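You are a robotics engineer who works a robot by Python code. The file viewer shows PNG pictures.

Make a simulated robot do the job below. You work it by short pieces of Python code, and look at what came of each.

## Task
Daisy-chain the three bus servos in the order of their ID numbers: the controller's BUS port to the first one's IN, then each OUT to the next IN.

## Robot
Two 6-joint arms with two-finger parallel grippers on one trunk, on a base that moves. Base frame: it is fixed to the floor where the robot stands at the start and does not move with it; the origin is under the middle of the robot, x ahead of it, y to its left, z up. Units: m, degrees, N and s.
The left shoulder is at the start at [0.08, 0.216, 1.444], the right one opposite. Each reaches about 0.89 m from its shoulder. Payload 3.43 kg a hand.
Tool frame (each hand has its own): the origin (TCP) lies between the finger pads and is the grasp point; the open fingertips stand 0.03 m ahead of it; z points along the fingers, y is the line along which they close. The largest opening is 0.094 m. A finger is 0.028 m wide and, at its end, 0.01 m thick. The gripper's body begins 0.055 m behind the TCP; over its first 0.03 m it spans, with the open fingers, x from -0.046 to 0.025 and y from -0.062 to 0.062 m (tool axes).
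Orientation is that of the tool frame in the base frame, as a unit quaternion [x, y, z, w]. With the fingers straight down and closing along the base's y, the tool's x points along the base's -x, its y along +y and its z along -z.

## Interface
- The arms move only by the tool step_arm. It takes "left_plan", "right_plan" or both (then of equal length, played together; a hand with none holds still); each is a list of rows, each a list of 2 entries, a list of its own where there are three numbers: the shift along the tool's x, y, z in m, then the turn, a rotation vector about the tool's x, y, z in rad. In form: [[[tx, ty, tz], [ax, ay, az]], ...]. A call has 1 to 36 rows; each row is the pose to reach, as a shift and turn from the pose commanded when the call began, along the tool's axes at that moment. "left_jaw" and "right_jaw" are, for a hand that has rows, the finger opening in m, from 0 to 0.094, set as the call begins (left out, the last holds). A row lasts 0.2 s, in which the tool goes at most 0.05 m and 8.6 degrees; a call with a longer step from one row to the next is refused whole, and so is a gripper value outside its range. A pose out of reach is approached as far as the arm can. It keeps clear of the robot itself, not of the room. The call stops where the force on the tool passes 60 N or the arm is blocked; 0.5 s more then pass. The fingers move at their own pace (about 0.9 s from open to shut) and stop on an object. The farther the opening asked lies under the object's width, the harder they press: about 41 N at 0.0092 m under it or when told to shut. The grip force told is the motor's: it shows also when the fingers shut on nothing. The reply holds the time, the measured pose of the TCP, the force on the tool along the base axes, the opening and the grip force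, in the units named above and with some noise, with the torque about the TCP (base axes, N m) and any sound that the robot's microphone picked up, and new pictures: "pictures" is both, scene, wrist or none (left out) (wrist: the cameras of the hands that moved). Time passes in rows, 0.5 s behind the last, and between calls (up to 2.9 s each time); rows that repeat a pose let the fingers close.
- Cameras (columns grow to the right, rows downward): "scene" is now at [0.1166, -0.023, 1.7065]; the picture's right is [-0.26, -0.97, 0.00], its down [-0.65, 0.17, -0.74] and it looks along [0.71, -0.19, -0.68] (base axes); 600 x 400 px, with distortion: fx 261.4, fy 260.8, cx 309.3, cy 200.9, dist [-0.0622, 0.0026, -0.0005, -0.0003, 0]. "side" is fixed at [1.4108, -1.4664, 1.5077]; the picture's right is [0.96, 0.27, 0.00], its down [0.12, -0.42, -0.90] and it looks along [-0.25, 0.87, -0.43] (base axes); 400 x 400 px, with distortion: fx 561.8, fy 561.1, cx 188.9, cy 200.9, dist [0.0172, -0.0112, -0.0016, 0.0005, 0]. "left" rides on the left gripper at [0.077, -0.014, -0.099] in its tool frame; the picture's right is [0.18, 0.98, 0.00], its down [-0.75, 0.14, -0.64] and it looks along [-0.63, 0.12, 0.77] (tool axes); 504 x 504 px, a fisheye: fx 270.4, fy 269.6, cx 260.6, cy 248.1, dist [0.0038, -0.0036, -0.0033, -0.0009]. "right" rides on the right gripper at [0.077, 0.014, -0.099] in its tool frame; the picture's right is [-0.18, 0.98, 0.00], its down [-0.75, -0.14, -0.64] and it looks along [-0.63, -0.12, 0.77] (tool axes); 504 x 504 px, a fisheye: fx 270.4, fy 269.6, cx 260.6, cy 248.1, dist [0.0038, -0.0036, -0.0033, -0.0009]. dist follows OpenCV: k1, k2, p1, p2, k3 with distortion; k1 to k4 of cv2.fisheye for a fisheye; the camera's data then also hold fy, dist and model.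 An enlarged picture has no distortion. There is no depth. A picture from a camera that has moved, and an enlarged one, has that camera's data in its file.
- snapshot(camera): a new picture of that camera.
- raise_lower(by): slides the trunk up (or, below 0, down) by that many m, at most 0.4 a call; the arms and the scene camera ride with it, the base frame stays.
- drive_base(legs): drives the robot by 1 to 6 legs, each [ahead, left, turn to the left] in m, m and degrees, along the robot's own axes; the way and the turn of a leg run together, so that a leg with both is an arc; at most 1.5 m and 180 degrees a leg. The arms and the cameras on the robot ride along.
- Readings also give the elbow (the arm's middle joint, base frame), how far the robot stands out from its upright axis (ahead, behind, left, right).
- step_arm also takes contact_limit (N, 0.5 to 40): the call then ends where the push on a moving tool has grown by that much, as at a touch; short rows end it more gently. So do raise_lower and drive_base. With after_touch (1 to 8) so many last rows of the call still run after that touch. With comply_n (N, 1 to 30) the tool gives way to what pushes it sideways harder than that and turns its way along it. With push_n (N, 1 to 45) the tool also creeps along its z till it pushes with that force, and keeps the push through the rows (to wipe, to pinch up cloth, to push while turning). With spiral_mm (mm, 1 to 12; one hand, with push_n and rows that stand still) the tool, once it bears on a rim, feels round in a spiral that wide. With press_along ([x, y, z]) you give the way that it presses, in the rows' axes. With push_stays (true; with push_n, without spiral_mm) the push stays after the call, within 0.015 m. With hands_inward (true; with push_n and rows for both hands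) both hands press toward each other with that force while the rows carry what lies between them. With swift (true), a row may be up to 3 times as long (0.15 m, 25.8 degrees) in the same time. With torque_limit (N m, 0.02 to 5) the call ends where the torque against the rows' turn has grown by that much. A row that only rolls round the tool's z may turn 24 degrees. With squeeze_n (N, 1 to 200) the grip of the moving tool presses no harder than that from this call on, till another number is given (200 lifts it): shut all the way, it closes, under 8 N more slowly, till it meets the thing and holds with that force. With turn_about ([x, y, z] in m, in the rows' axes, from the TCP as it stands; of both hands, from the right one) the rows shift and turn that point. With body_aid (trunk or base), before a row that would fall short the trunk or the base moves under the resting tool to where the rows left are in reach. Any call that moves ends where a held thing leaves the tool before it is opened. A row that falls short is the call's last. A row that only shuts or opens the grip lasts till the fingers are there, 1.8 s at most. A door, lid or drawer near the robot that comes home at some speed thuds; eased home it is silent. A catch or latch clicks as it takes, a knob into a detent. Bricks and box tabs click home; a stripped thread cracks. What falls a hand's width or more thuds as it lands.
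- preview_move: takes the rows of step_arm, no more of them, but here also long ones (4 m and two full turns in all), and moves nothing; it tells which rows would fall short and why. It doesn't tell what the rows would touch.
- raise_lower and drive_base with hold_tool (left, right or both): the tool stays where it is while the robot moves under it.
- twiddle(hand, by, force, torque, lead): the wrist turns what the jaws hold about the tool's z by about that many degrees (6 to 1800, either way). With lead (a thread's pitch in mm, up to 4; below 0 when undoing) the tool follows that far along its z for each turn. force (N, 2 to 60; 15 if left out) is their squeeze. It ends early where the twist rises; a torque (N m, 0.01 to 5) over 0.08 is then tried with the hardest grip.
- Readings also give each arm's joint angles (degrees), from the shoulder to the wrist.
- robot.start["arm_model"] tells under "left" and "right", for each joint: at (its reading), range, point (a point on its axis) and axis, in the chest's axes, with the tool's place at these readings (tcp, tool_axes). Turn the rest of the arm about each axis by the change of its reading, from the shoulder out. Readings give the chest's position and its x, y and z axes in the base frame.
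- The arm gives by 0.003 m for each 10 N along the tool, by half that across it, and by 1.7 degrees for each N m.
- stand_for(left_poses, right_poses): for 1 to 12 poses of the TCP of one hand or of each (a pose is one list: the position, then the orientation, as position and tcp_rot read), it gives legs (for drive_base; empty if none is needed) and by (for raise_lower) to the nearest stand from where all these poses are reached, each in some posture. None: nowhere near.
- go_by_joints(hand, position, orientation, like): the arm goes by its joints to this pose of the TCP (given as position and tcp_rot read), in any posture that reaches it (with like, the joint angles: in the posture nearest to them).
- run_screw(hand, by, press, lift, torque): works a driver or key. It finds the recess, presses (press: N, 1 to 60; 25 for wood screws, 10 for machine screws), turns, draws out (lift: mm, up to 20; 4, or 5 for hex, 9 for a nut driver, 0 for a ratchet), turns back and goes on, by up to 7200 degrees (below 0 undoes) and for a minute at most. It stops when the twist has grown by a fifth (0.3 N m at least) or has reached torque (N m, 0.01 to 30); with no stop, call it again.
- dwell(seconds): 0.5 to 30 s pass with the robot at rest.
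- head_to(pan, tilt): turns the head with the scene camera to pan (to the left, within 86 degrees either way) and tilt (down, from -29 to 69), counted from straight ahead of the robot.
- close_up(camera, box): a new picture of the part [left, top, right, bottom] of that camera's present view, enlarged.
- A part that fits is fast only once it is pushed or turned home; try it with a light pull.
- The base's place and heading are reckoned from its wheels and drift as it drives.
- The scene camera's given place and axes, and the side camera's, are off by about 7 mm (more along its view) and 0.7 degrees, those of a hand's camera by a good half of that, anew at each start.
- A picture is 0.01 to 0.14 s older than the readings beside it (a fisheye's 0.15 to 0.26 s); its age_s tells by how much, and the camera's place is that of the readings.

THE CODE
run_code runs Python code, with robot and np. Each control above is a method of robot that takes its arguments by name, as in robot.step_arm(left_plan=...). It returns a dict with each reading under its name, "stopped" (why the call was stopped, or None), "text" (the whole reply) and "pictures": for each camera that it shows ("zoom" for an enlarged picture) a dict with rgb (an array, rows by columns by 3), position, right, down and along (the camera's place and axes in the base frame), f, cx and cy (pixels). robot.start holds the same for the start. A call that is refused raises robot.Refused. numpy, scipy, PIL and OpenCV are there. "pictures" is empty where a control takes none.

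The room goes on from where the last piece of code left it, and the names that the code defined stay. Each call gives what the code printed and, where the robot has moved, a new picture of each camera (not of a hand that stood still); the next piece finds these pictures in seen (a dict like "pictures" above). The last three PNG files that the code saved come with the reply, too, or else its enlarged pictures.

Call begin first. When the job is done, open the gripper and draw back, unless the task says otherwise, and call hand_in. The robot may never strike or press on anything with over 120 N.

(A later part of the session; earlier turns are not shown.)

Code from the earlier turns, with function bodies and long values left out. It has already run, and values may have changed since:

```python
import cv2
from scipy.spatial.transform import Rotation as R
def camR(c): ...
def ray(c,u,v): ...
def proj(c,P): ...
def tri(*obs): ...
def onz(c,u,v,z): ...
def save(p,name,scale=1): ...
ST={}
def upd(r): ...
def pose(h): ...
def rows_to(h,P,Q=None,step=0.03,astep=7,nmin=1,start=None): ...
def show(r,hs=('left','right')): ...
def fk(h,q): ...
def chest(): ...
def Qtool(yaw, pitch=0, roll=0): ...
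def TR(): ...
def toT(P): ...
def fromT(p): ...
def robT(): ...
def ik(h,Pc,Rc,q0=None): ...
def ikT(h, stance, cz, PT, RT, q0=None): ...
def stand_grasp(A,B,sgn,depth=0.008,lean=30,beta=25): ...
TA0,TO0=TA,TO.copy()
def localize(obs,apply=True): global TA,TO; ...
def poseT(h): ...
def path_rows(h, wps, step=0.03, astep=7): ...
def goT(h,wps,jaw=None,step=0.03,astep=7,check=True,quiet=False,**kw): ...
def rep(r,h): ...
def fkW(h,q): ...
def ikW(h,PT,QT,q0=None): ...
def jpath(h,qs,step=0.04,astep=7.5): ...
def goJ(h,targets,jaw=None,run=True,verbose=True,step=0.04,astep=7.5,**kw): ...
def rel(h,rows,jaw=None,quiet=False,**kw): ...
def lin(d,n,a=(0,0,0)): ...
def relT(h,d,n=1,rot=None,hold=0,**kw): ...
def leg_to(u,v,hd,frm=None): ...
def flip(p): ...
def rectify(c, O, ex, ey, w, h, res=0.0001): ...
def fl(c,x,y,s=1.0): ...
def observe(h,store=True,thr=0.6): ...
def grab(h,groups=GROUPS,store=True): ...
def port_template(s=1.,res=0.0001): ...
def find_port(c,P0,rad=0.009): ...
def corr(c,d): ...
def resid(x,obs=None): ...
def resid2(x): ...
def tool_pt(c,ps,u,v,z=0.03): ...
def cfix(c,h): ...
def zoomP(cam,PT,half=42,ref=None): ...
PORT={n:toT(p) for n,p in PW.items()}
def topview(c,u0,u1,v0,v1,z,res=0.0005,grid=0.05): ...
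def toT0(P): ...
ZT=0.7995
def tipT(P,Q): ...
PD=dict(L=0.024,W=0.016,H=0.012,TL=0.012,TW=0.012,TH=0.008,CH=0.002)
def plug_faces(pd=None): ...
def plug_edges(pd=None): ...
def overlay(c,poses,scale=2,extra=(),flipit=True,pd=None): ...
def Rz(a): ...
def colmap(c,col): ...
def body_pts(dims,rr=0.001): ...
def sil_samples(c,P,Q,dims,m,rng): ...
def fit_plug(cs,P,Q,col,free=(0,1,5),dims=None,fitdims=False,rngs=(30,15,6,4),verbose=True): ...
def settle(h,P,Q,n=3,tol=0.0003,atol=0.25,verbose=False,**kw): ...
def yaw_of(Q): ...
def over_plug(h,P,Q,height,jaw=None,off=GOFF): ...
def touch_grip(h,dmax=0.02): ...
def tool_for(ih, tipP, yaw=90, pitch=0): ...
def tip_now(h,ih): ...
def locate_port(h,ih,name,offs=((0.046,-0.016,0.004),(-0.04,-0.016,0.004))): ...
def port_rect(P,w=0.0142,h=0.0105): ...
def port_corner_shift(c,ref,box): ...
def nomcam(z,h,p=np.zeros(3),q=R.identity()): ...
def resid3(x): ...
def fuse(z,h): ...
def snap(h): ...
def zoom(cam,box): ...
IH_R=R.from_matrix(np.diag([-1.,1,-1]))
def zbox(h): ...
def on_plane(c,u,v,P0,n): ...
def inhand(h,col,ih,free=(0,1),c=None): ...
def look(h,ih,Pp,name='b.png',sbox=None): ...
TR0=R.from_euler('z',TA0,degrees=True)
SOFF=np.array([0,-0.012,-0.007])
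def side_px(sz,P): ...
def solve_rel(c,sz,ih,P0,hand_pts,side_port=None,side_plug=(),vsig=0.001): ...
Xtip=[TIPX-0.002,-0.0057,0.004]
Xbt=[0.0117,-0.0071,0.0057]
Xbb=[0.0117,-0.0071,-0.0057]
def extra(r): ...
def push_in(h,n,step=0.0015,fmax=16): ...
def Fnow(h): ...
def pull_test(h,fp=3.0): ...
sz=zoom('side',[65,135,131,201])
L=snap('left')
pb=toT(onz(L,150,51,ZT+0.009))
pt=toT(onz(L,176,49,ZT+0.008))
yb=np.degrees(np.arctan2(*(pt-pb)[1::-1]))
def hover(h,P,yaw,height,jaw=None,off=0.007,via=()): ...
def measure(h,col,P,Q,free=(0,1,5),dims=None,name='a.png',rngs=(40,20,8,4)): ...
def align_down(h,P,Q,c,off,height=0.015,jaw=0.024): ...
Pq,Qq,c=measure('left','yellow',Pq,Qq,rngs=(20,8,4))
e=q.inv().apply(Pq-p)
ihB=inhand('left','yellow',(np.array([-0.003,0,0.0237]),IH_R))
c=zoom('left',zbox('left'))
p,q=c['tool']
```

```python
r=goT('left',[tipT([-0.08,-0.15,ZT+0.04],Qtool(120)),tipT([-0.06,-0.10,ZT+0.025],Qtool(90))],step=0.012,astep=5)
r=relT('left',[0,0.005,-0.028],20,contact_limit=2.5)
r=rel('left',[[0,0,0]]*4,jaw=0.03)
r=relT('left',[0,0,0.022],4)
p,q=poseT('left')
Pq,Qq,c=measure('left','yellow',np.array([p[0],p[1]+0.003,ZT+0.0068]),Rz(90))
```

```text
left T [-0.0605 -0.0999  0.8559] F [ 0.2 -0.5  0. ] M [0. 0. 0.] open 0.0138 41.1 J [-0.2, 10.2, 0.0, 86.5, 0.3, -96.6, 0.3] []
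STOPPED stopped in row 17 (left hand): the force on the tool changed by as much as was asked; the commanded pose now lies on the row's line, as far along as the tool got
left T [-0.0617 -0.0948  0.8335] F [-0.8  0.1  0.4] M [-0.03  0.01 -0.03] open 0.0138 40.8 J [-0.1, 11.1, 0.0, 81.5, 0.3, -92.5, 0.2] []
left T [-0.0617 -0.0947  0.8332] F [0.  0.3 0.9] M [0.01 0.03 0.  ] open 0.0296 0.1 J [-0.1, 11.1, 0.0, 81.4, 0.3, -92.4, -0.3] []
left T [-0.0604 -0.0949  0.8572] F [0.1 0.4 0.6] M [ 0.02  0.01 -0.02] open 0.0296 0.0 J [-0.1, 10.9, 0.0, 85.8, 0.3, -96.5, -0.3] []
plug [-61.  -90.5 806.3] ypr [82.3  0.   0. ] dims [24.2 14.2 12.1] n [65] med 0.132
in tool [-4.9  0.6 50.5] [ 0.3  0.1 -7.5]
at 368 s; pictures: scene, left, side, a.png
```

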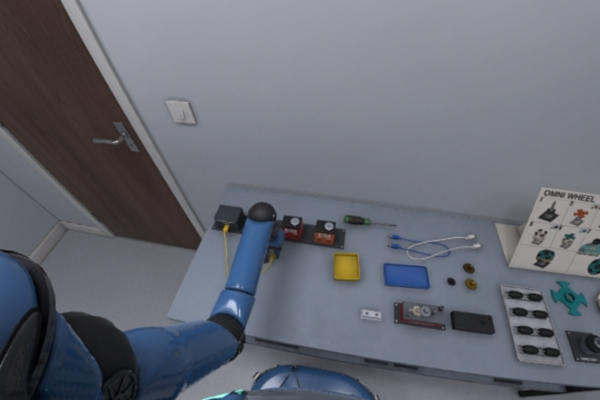

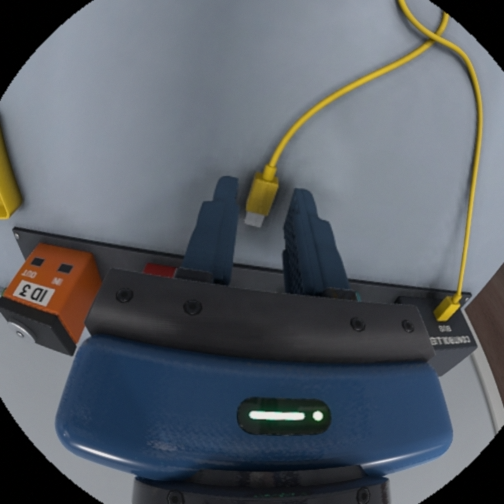

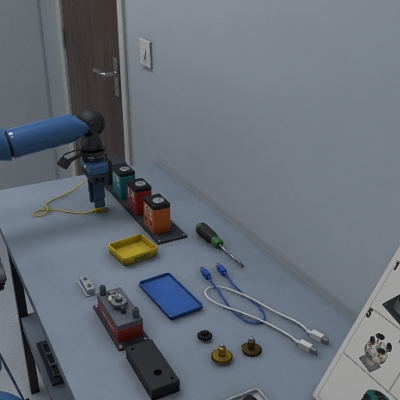

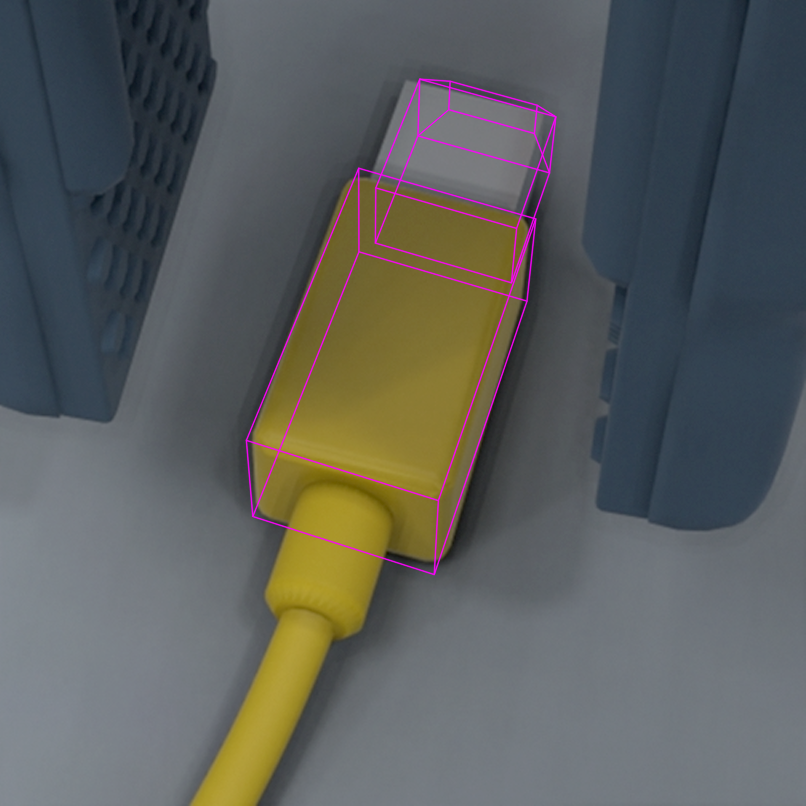

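```python
def measure(h,col,P,Q,free=(0,1,5),dims=None,name='a.png',rngs=(40,20,8,4)):
    upd(robot.dwell(seconds=0.5));c=zoomP(h,P,half=45)
    P,Q,d=fit_plug([c],P,Q,col,free=free,rngs=rngs[:-1],dims=dims,verbose=False)
    P,Q,d=fit_plug([c],P,Q,col,free=free,rngs=(12,6,4),dims=dims,fitdims=True)
    p,q=c['tool'];print('in tool',(q.inv().apply(P-p)*1000).round(1),np.degrees((IH_R.inv()*q.inv()*Q).as_rotvec()).round(1))
    save(overlay(c,[(P,Q)],scale=1.6,pd=dict(PD,L=d[0],W=d[1],H=d[2])),name);return P,Q,c
def grasp_plug(h,col,P,Q,c,off=0.0075,lift=0.035):
    r=align_down(h,P,Q,c,off,height=0.017,jaw=0.026)
    P,Q,c=measure(h,col,P,Q,rngs=(20,8,4))
    p,q=c['tool'];e=q.inv().apply(P-p);a=(IH_R.inv()*q.inv()*Q).as_rotvec()[2]
    if abs(e[0]+off)>0.005 or abs(e[1])>0.004: print('check!');return None
    r=rel(h,[[[e[0]+off,e[1],0],[0,0,-a]]]*2,quiet=True)
    r=touch_grip(h,0.022)
    r=relT(h,[0,0,lift],5,quiet=True)
    ih=inhand(h,col,(np.array([-off,0,0.0237]),IH_R))
    c=zoom(h,zbox(h));p,q=c['tool'];save(overlay(c,[(p+q.apply(ih[0]),q*ih[1])],scale=1.6),'c.png');return ih
Pq,Qq,c=measure('left','yellow',Pq,Qq)
ihB=grasp_plug('left','yellow',Pq,Qq,c)
def fused_err(h,ih,target):
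    upd(robot.dwell(seconds=0.5));c=snap(h);p,q=c['tool'];tp,tq=tool_for(ih,target);return tp-p,np.degrees((tq*q.inv()).as_rotvec())
def approach(h,ih,Pp,gap=0.006):
    r=goT(h,[tool_for(ih,Pp+[0,-0.03,0.003]),tool_for(ih,Pp+[0,-0.012,0])],step=0.012,astep=5)
    if r is None: return None
    d,a=fused_err(h,ih,Pp+[0,-gap,0]);r=relT(h,d,3,rot=a,hold=2)
    return look(h,ih,Pp)
if ihB is not None: c,sz=approach('left',ihB,PORT['IN1'])
```

```text
plug [-61.  -90.5 806.3] ypr [84.8  0.   0. ] dims [24.54 14.95 11.4 ] n [89] med 0.041
in tool [-4.9  0.6 50.5] [ 0.3  0.1 -4.9]
plug [-61.2 -91.9 806.3] ypr [84.4  0.   0. ] dims [23.7  15.08 12.36] n [90] med 0.023
in tool [-7.1  0.2 39.8] [ 0.  -0.1 -0.6]
STOPPED stopped in row 16 (left hand): the force on the tool changed by as much as was asked; the commanded pose now lies on the row's line, as far along as the tool got
left T [-0.0622 -0.0984  0.8308] F [-0.3 -0.7  0.7] M [0.04 0.03 0.  ] open 0.0257 0.2 J [-0.2, 10.7, 0.0, 81.1, -0.1, -91.9, -5.2] []
tip z at touch 0.8008000600377639
left T [-0.0612 -0.0975  0.8303] F [-0.7  0.1  0.6] M [-0.02 -0.01 -0.01] open 0.0138 41.2 J [-0.2, 10.9, 0.0, 80.9, 0.0, -91.9, -5.3] []
in tool [-6.35 -0.08 23.7 ] [0. 0. 0.]
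left T [-0.0306 -0.0569  0.857 ] F [-0.6 -0.2 -0.7] M [-0.04  0.01 -0.03] open 0.0138 41.2 J [-4.1, 17.7, 0.0, 76.3, 0.2, -93.9, 3.7] []
left T [-0.0305 -0.0509  0.8548] F [-0.  -0.3 -0.5] M [0.03 0.01 0.01] open 0.0138 40.8 J [-4.2, 18.7, 0.0, 74.5, -0.3, -93.2, 3.8] []
tip-port [ 0.5  -7.04 -0.79] plug ypr [89.8   0.03  0.29]
at 382 s; pictures: scene, left, side, a.png, c.png, b.png
```

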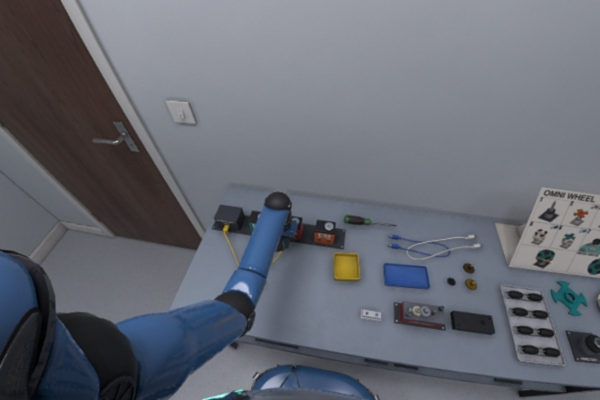

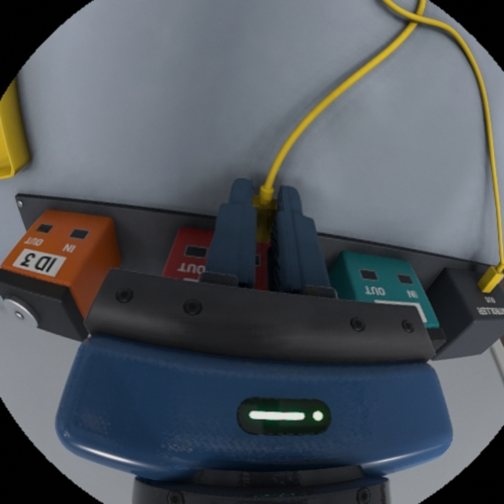

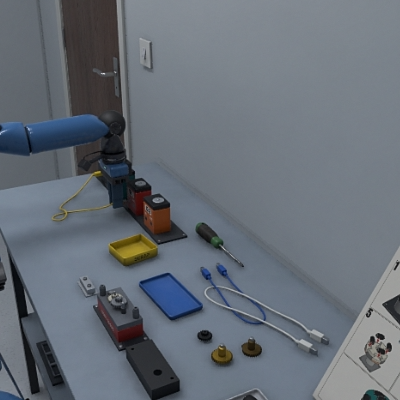

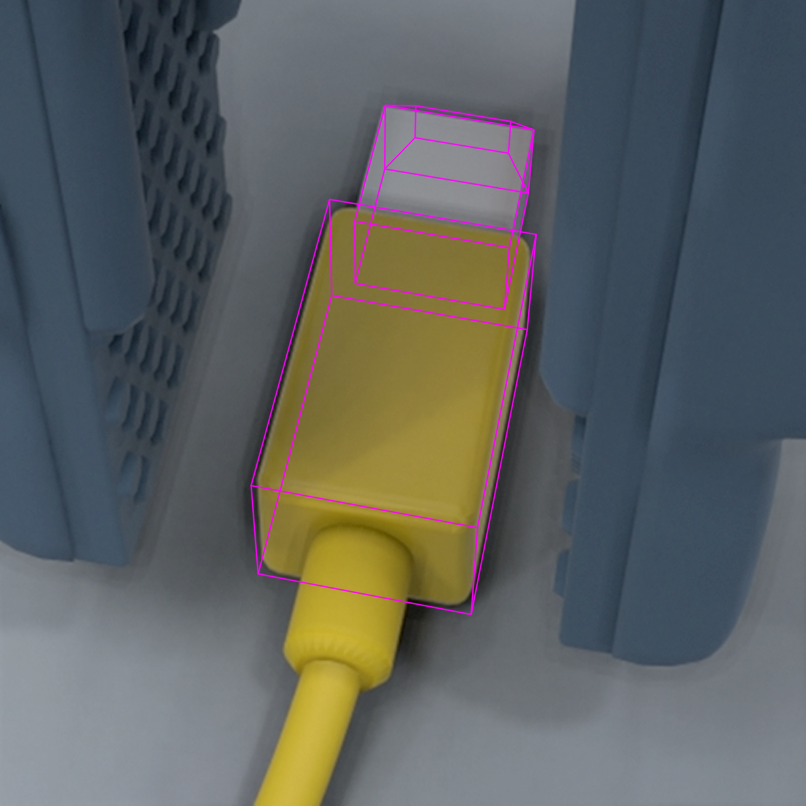

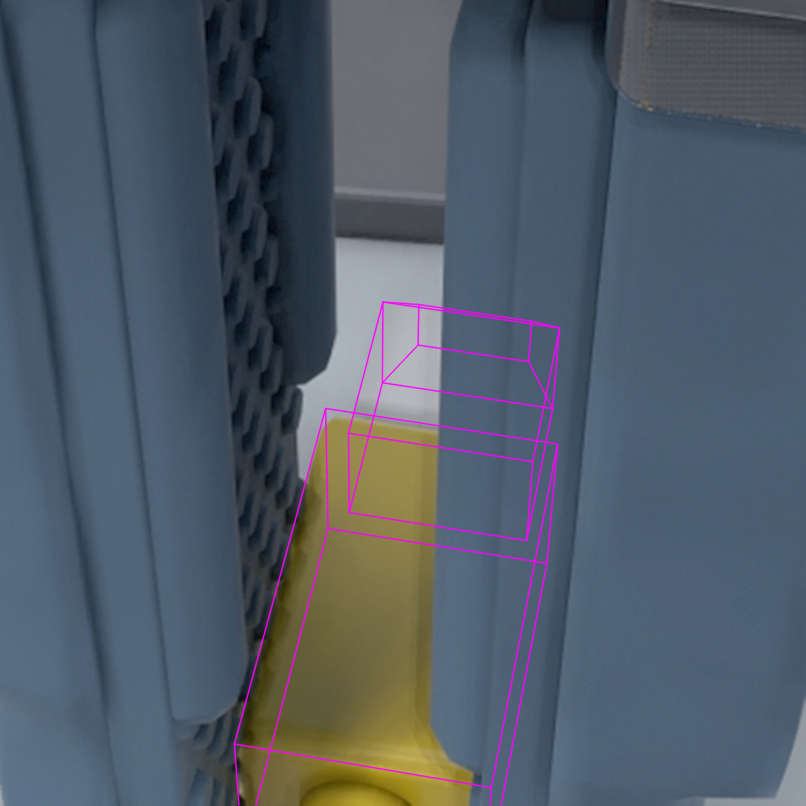

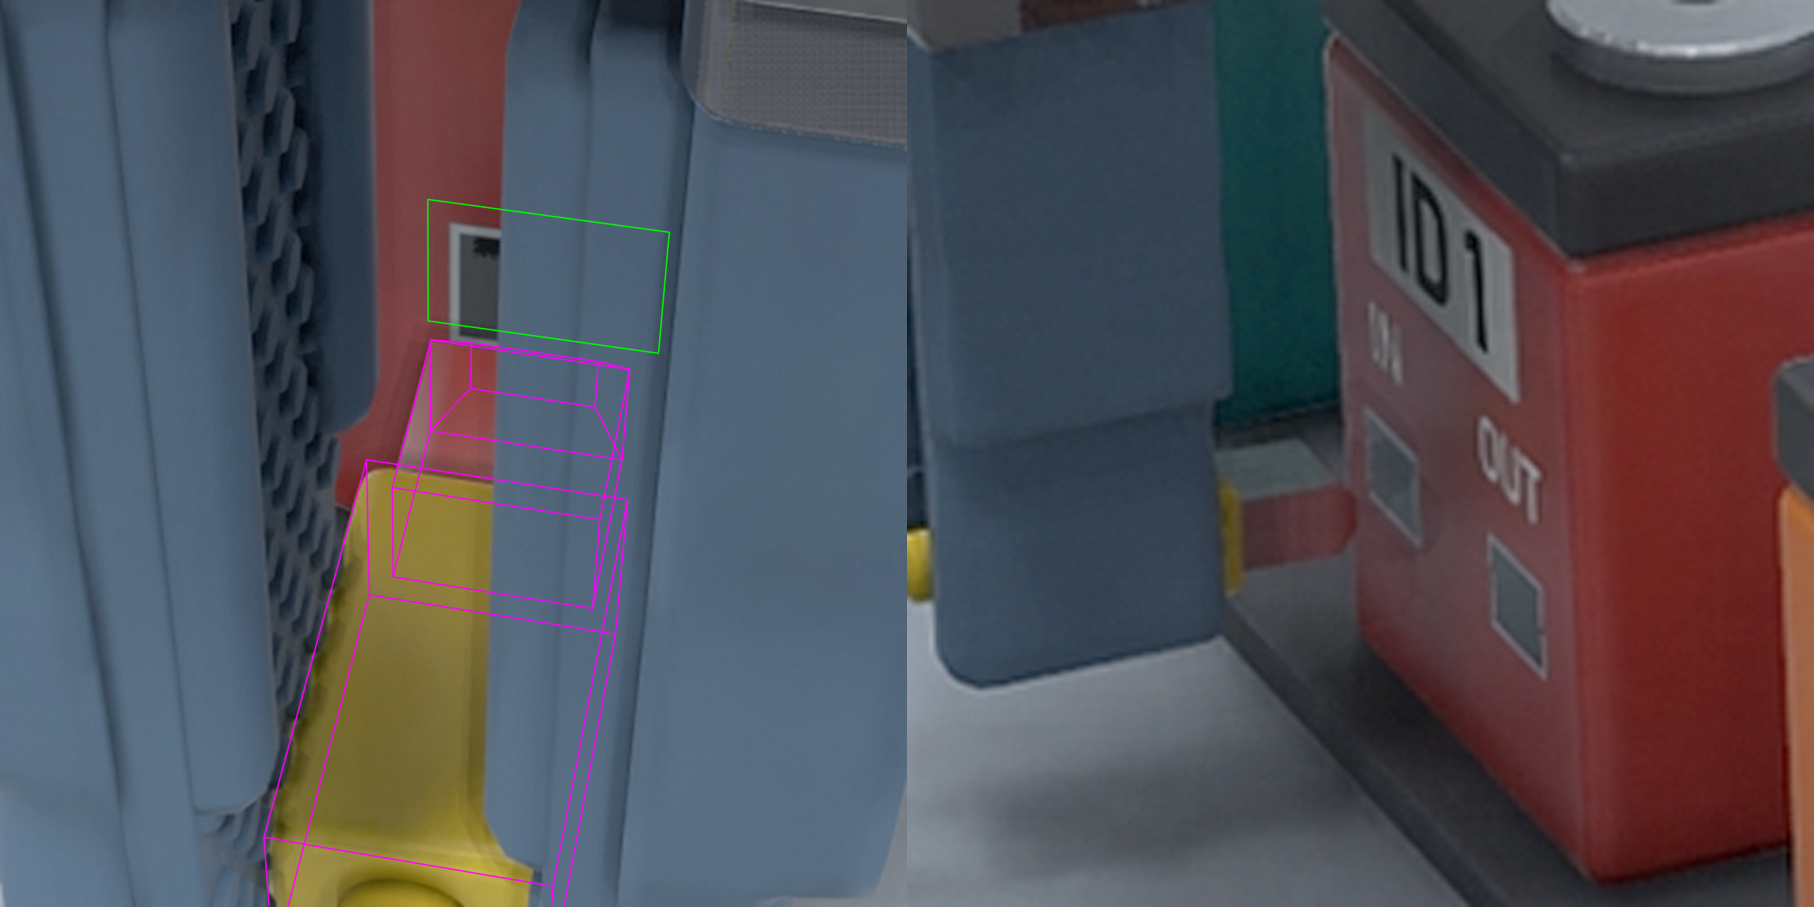

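```python
def insert(h,e,depth=0.007):
    r=relT(h,[-e[0],-e[1]-0.002,-e[2]],3,hold=2,contact_limit=4)
    if r['stopped']: return r
    r=relT(h,[0,0.002+depth,0],10,hold=2,contact_limit=7);print(extra(r));return r
def push_home(h,n=10,fmax=17):
    snapd=False
    for i in range(n):
        r=push_in(h,1,fmax=99);F=Fnow(h)
        snapd|=any('snap' in l for l in extra(r))
        if r['stopped'] or F[1]<-fmax or (snapd and F[1]<-11) or abs(F[0])>8 or abs(F[2])>8: break
    print('snap',snapd);return snapd
P_,e=solve_rel(c,sz,ihB,PORT['IN1'],[((-1,1),(450,224))],(1392.7,476.5),[(Xtip,(1338,485)),(Xbt,(1238,497)),(Xbb,(1243,590))],vsig=0.002)
r=insert('left',e)
if not r['stopped']: ok=push_home('left')
c,sz=look('left',ihB,PORT['IN1'])
```

```text
port [-28.41 -14.53 831.81] tip-port [-1.13 -5.45 -0.71] res [ 0.   0.4 -0.3  0.6  0.2 -1.   0.1 -0.9  0.2  1.  -0.8  0.   0. ]
left T [-0.0296 -0.0477  0.8566] F [-0.2 -0.9 -0.5] M [-0.   -0.03  0.01] open 0.0138 41.2 J [-4.3, 19.4, 0.0, 73.6, -0.3, -92.9, 3.9] []
left T [-0.0287 -0.0395  0.8562] F [ 0.2 -2.2  3.2] M [0.02 0.02 0.  ] open 0.0138 41.1 J [-4.2, 20.8, 0.0, 71.4, -0.3, -92.2, 4.3] []
[]
[-28.8 -38.9 856.4] F [ 1.2 -3.6  1.4] M [-0.04 -0.03 -0.03] []
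[-29.  -36.7 857.9] F [-1.5 -5.5  0.7] M [-0.03  0.05  0.  ] []
[-29. -36. 858.] F [-0.5 -6.8  0.2] M [-0.14  0.    0.03] []
[-28.5 -36.2 857.3] F [ 0.5 -9.3  0. ] M [-0.18  0.01  0.03] []
[-28.5 -35.4 857.3] F [ -0.5 -11.    0.3] M [-0.23  0.02  0.02] []
[-28.9 -33.3 856.6] F [-0.5 -8.3  0.7] M [-0.16  0.    0.01] ['heard: snap']
[-27.7 -32.  857.5] F [-0.7 -8.3  1. ] M [-0.17  0.03 -0.02] []
[-27.8 -31.8 857.5] F [  0.4 -10.3   1.3] M [-0.18  0.02  0.01] []
[-27.8 -31.6 857.6] F [  0.6 -13.2   0.5] M [-0.23 -0.    0.  ] []
snap True
tip-port [ 1.26 12.5   1.72] plug ypr [90.13  0.85  0.28]
at 396 s; pictures: scene, left, side, b.png
```

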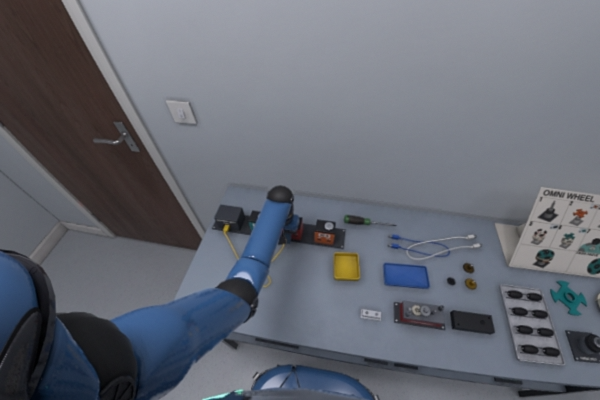

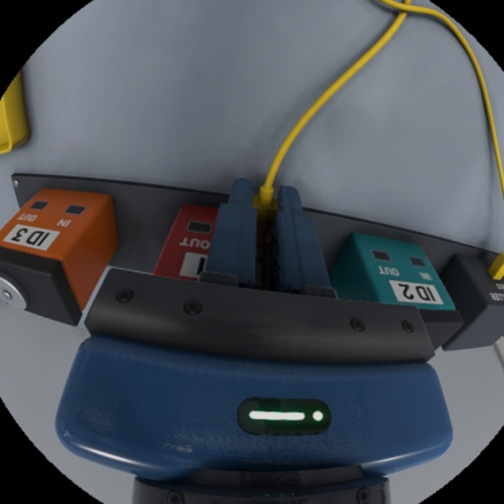

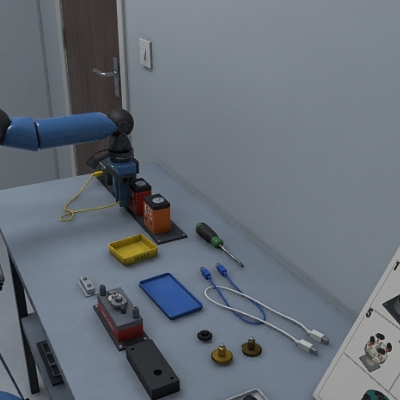

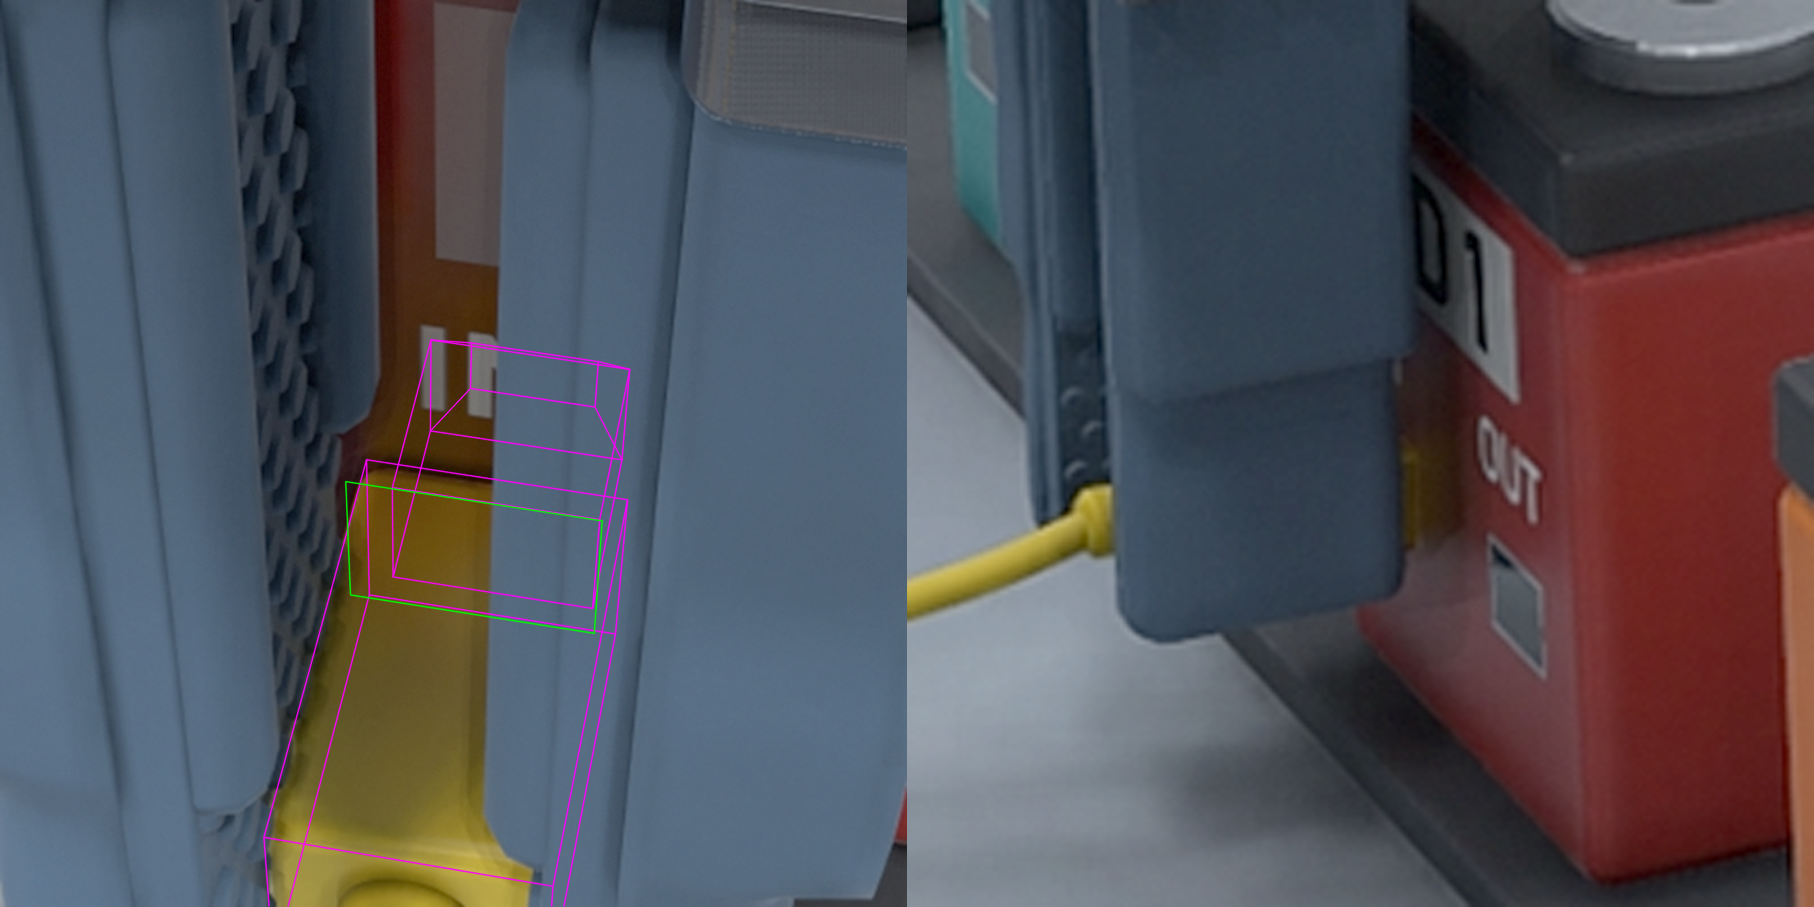

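```python
def finish(h,jaw=0.022):
    F=Fnow(h);r=relT(h,[0,F[1]*0.00045,0],2,hold=3,quiet=True);print(' relaxed',(poseT(h)[0]*1000).round(1),Fnow(h).round(1))
    for i in range(6):
        r=relT(h,[0,-0.001,0],1,hold=3,quiet=True);F=Fnow(h);print(' pull',(poseT(h)[0]*1000).round(1),F.round(1),extra(r))
        if F[1]>3: break
    r=relT(h,[0,F[1]*0.00045+0.001,0],2,hold=3,quiet=True);print(' rest',(poseT(h)[0]*1000).round(1),Fnow(h).round(1))
    r=rel(h,[[0,0,0]]*4,jaw=jaw,quiet=True)
    r=relT(h,[0,-0.002,0.03],6,contact_limit=4,quiet=True)
    if r['stopped']: return
    r=relT(h,[0,-0.025,0.025],4,jaw=0.04,quiet=True)
def check_port(h,name,fn='a.png'):
    upd(robot.dwell(seconds=0.5));c=zoomP(h,PORT[name]+[0,-0.015,0],half=42)
    cs=robot.snapshot(camera='side')['pictures']['side'];u,v=proj(cs,TR0.apply(PORT[name]+SOFF)+TO0)[0];sz=zoom('side',[u-33,v-33,u+33,v+33])
    save(np.hstack([overlay(c,[],scale=1.6)[:800,:800],cv2.resize(sz['rgb'],(800,800),interpolation=cv2.INTER_CUBIC)]),fn)
finish('left');check_port('left','IN1')
r=goT('left',[(np.array([-0.05,-0.09,0.98]),Qtool(90,20)),(np.array([-0.2,-0.08,1.08]),Qtool(95,35))],quiet=True)
r=goJ('right',[[30,10,0,130,0,-95,0],(np.array([0.5,0.07,0.99]),Qtool(90,12))],jaw=0.094,verbose=False)
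upd(robot.dwell(seconds=0.5))
b1=zoom('right',[90,30,420,290]);save(topview(b1,0.28,0.74,-0.1,0.2,0.803,0.0004),'b.png')
```

```text
relaxed [-27.8 -31.8 857.3] [ 0.9 -3.9 -1.9]
 pull [-27.8 -32.  857.2] [-0.4 -1.1 -2.3] []
 pull [-27.9 -32.1 857.2] [ 2.4  2.1 -2.8] []
 pull [-27.9 -32.1 857.2] [ 1.9  2.  -2.5] []
 pull [-27.8 -32.1 857.1] [ 1.7  5.7 -2.5] []
 rest [-27.8 -32.  857.3] [ 2.  -3.5 -3.2]
right T [0.5008 0.0705 0.9904] F [ 0.7 -0.9  0.1] M [ 0.01 -0.02 -0.01] open 0.0943 0.1 J [13.5, 36.7, 0.0, 68.5, 2.7, -93.5, -12.8] []
at 415 s; pictures: scene, right, left, side, a.png, b.png
```

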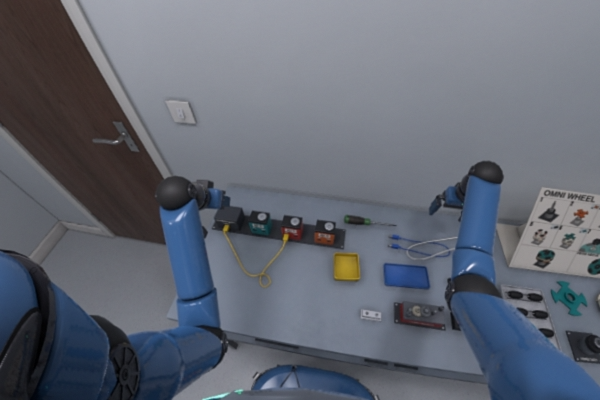

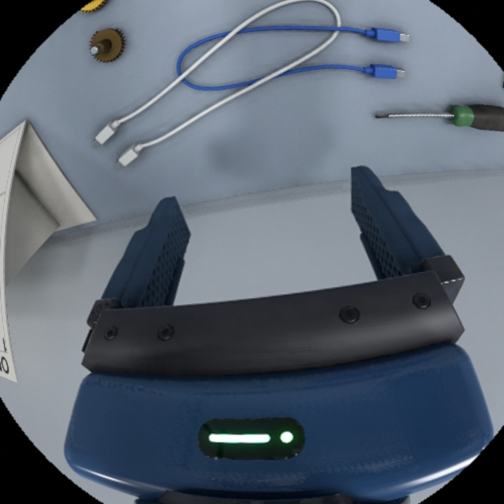

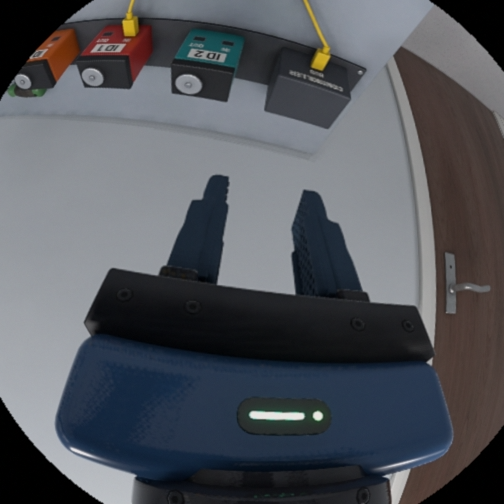

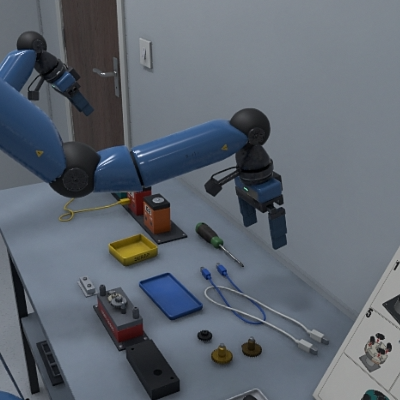

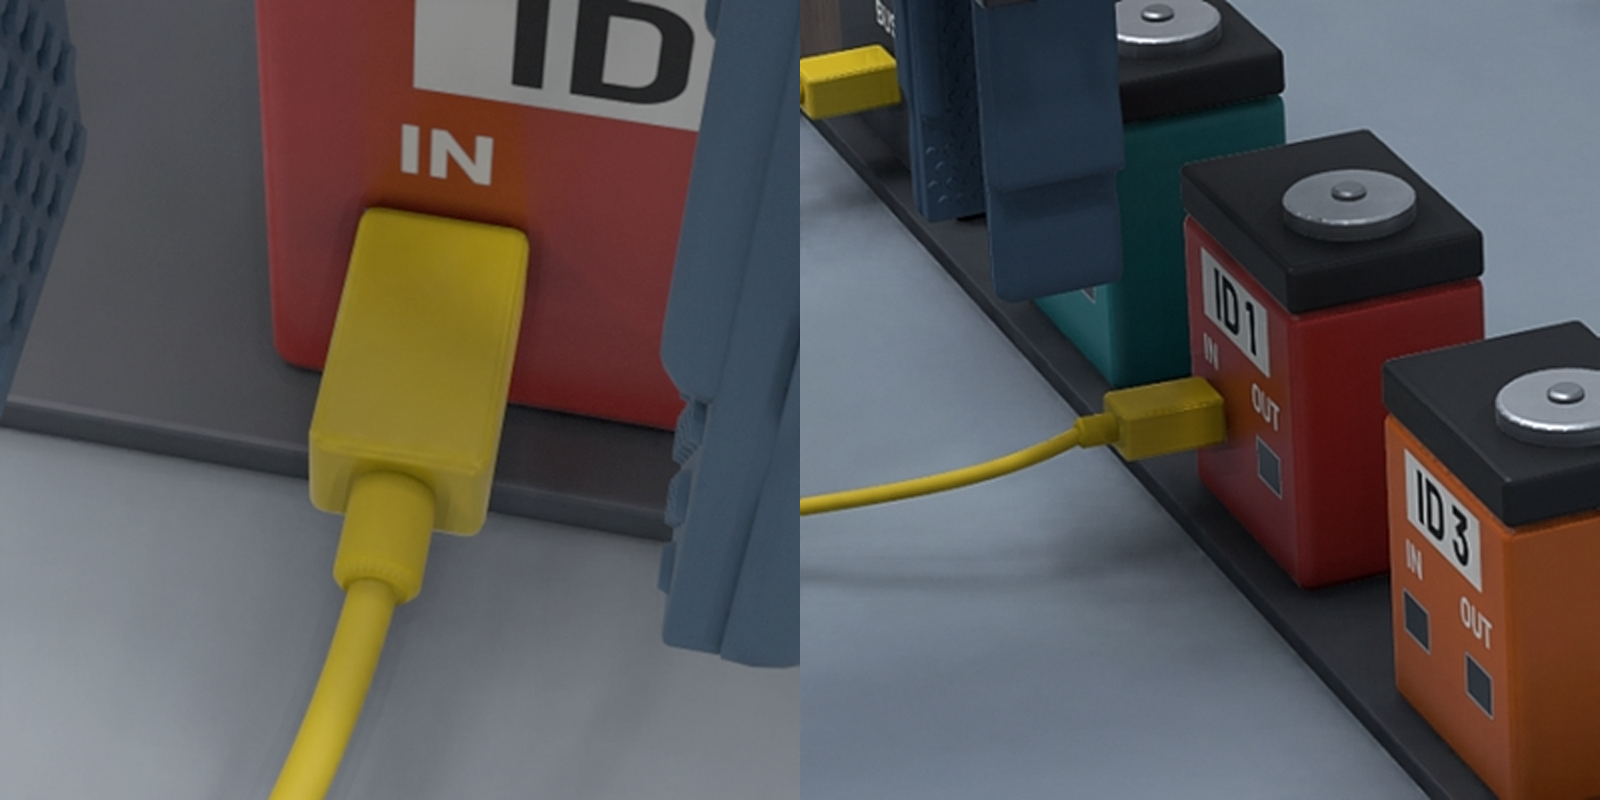

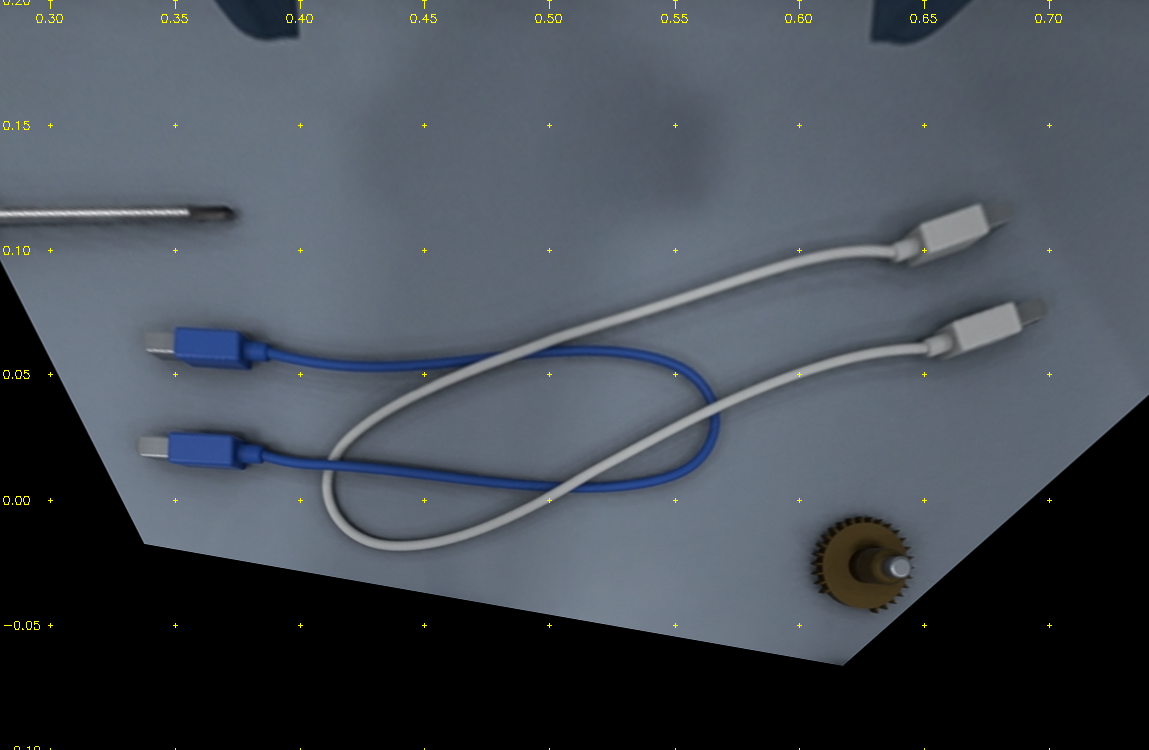

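```python
RX90=R.from_euler('x',90,degrees=True)
pb=np.array([0.3635,0.019,ZT+0.0078]);yb=177
r=hover('right',pb,yb,0.04,jaw=0.03,off=0.003,via=[(np.array([0.42,0.03,0.93]),Qtool(135,5))])
Pq,Qq,c=measure('right','blue',pb,Rz(yb)*RX90)
```

```text
right T [0.3673 0.0177 0.8691] F [ 0.9 -0.6 -0.3] M [-0.01  0.01  0.01] open 0.03 0.0 J [-0.2, 31.4, 0.0, 56.8, -0.1, -88.0, -86.9] []
plug [366.6  17.  807.3] ypr [177.7   0.   90. ] dims [21.77 17.4  11.61] n [78] med 0.07
in tool [-0.7  0.7 61.9] [90.1  0.4  0.4]
at 418 s; pictures: scene, right, side, a.png
```

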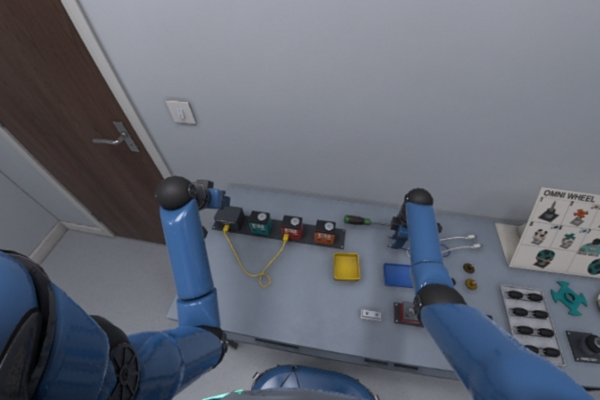

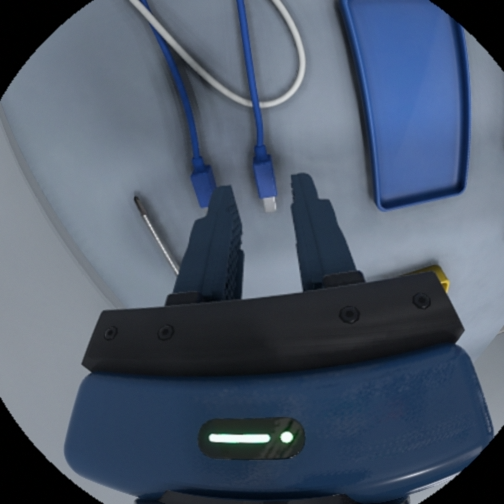

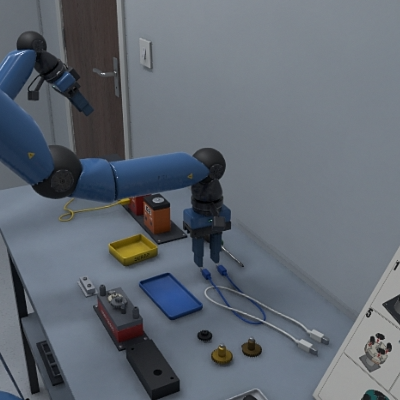

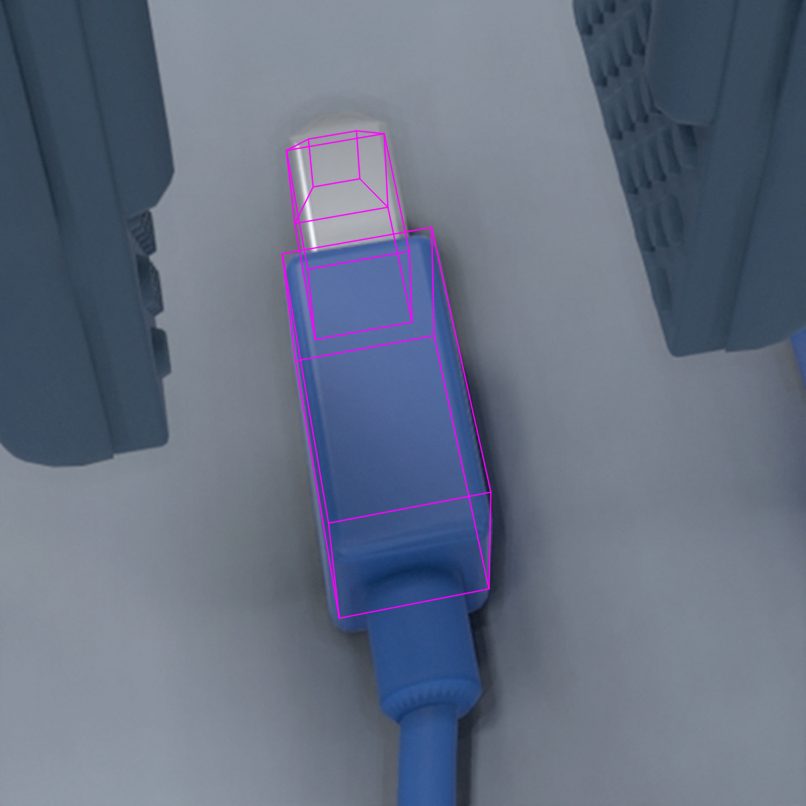

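```python
r=align_down('right',Pq,Qq,c,0.001,height=0.018,jaw=0.026)
r=relT('right',[0,0,-0.015],8,contact_limit=2.5)
r=rel('right',[[0,0,0]]*7,jaw=0.0,squeeze_n=20)
r=relT('right',[0.008,0,0.035],5)
r=relT('right',[0.085,0.003,0.01],10)
save(zoom('side',[180,230,300,350]),'a.png',2)
```

```text
right T [0.3671 0.0155 0.8315] F [ 0.   0.4 -0.4] M [-0.02  0.01  0.01] open 0.0258 0.0 J [-0.1, 33.0, 0.0, 47.2, 0.0, -80.2, -87.4] []
right T [0.367  0.0161 0.8317] F [-0.5 -0.8  1. ] M [0.01 0.01 0.  ] open 0.0113 17.9 J [-0.1, 33.2, 0.0, 46.8, 0.0, -80.1, -87.4] []
right T [0.375  0.0157 0.8673] F [-0.9 -0.4 -0.5] M [-0.01 -0.01  0.02] open 0.0113 18.1 J [0.8, 31.2, 0.0, 56.8, 0.0, -88.0, -88.3] []
right T [0.4606 0.0198 0.8759] F [ 1.1 -0.2 -0.3] M [-0.01 -0.01 -0.02] open 0.0113 18.1 J [9.7, 33.5, 0.0, 54.7, 0.0, -88.2, -97.2] []
at 428 s; pictures: scene, right, side, a.png
```

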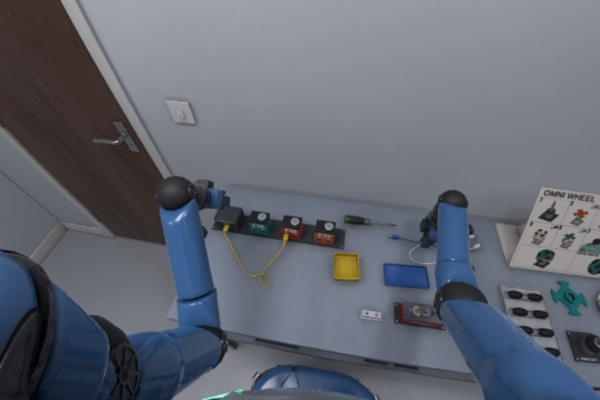

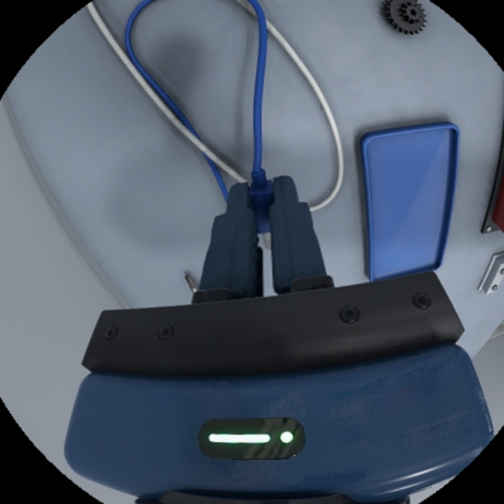

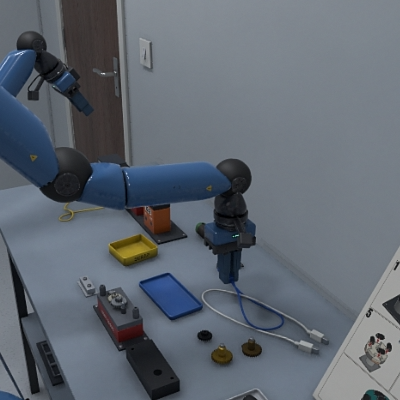

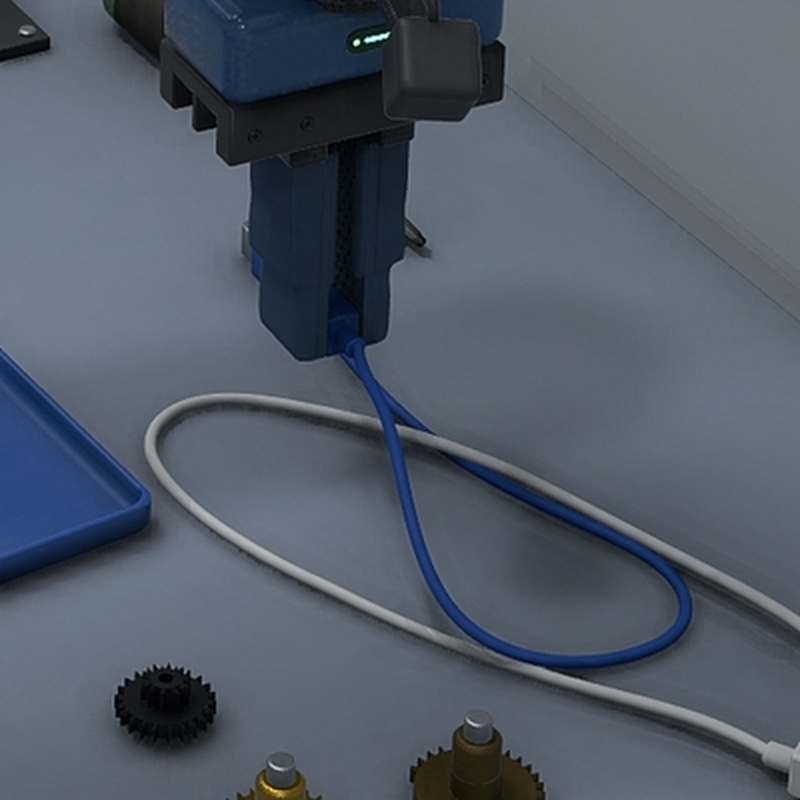

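```python
r=relT('right',[-0.008,-0.014,-0.034],8)
r=relT('right',[-0.002,0,-0.014],10,contact_limit=2.5)
r=rel('right',[[0,0,0]]*4,jaw=0.022,squeeze_n=200)
r=relT('right',[0,0,0.04],5)
r=goT('right',[(np.array([0.47,0.03,0.93]),Qtool(135,5)),(np.array([0.5,0.04,0.99]),Qtool(90,12))],jaw=0.094)
upd(robot.dwell(seconds=0.5))
b1=zoom('right',[90,10,420,290]);save(topview(b1,0.28,0.74,-0.1,0.2,0.803,0.0004),'b.png')
```

```text
right T [0.4512 0.0062 0.8423] F [ 0.5 -0.1  0.1] M [ 0.01 -0.    0.01] open 0.0113 18.2 J [9.0, 31.5, 0.0, 51.8, 0.0, -83.3, -96.5] []
STOPPED stopped in row 8 (right hand): the force on the tool changed by as much as was asked; the commanded pose now lies on the row's line, as far along as the tool got
right T [0.4507 0.0064 0.8336] F [-0.  -1.1  1.7] M [0.   0.   0.03] open 0.0113 18.2 J [8.9, 32.1, 0.0, 49.1, 0.0, -81.3, -96.4] []
right T [0.4507 0.0065 0.8337] F [ 0.2 -0.4  1.3] M [-0.02 -0.01 -0.01] open 0.0221 0.1 J [8.9, 32.1, 0.0, 49.1, 0.0, -81.3, -96.4] []
right T [0.4504 0.0046 0.8738] F [-0.2  0.1  0.1] M [-0.03 -0.01 -0.01] open 0.0222 0.0 J [8.9, 30.1, 0.0, 59.8, 0.0, -89.9, -96.4] []
right T [0.4998 0.0417 0.99  ] F [-0.6 -0.3  0.3] M [-0.01 -0.01 -0.03] open 0.094 0.1 J [14.3, 31.9, 0.0, 76.9, 2.9, -97.6, -13.7] []
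at 438 s; pictures: scene, right, side, b.png
```

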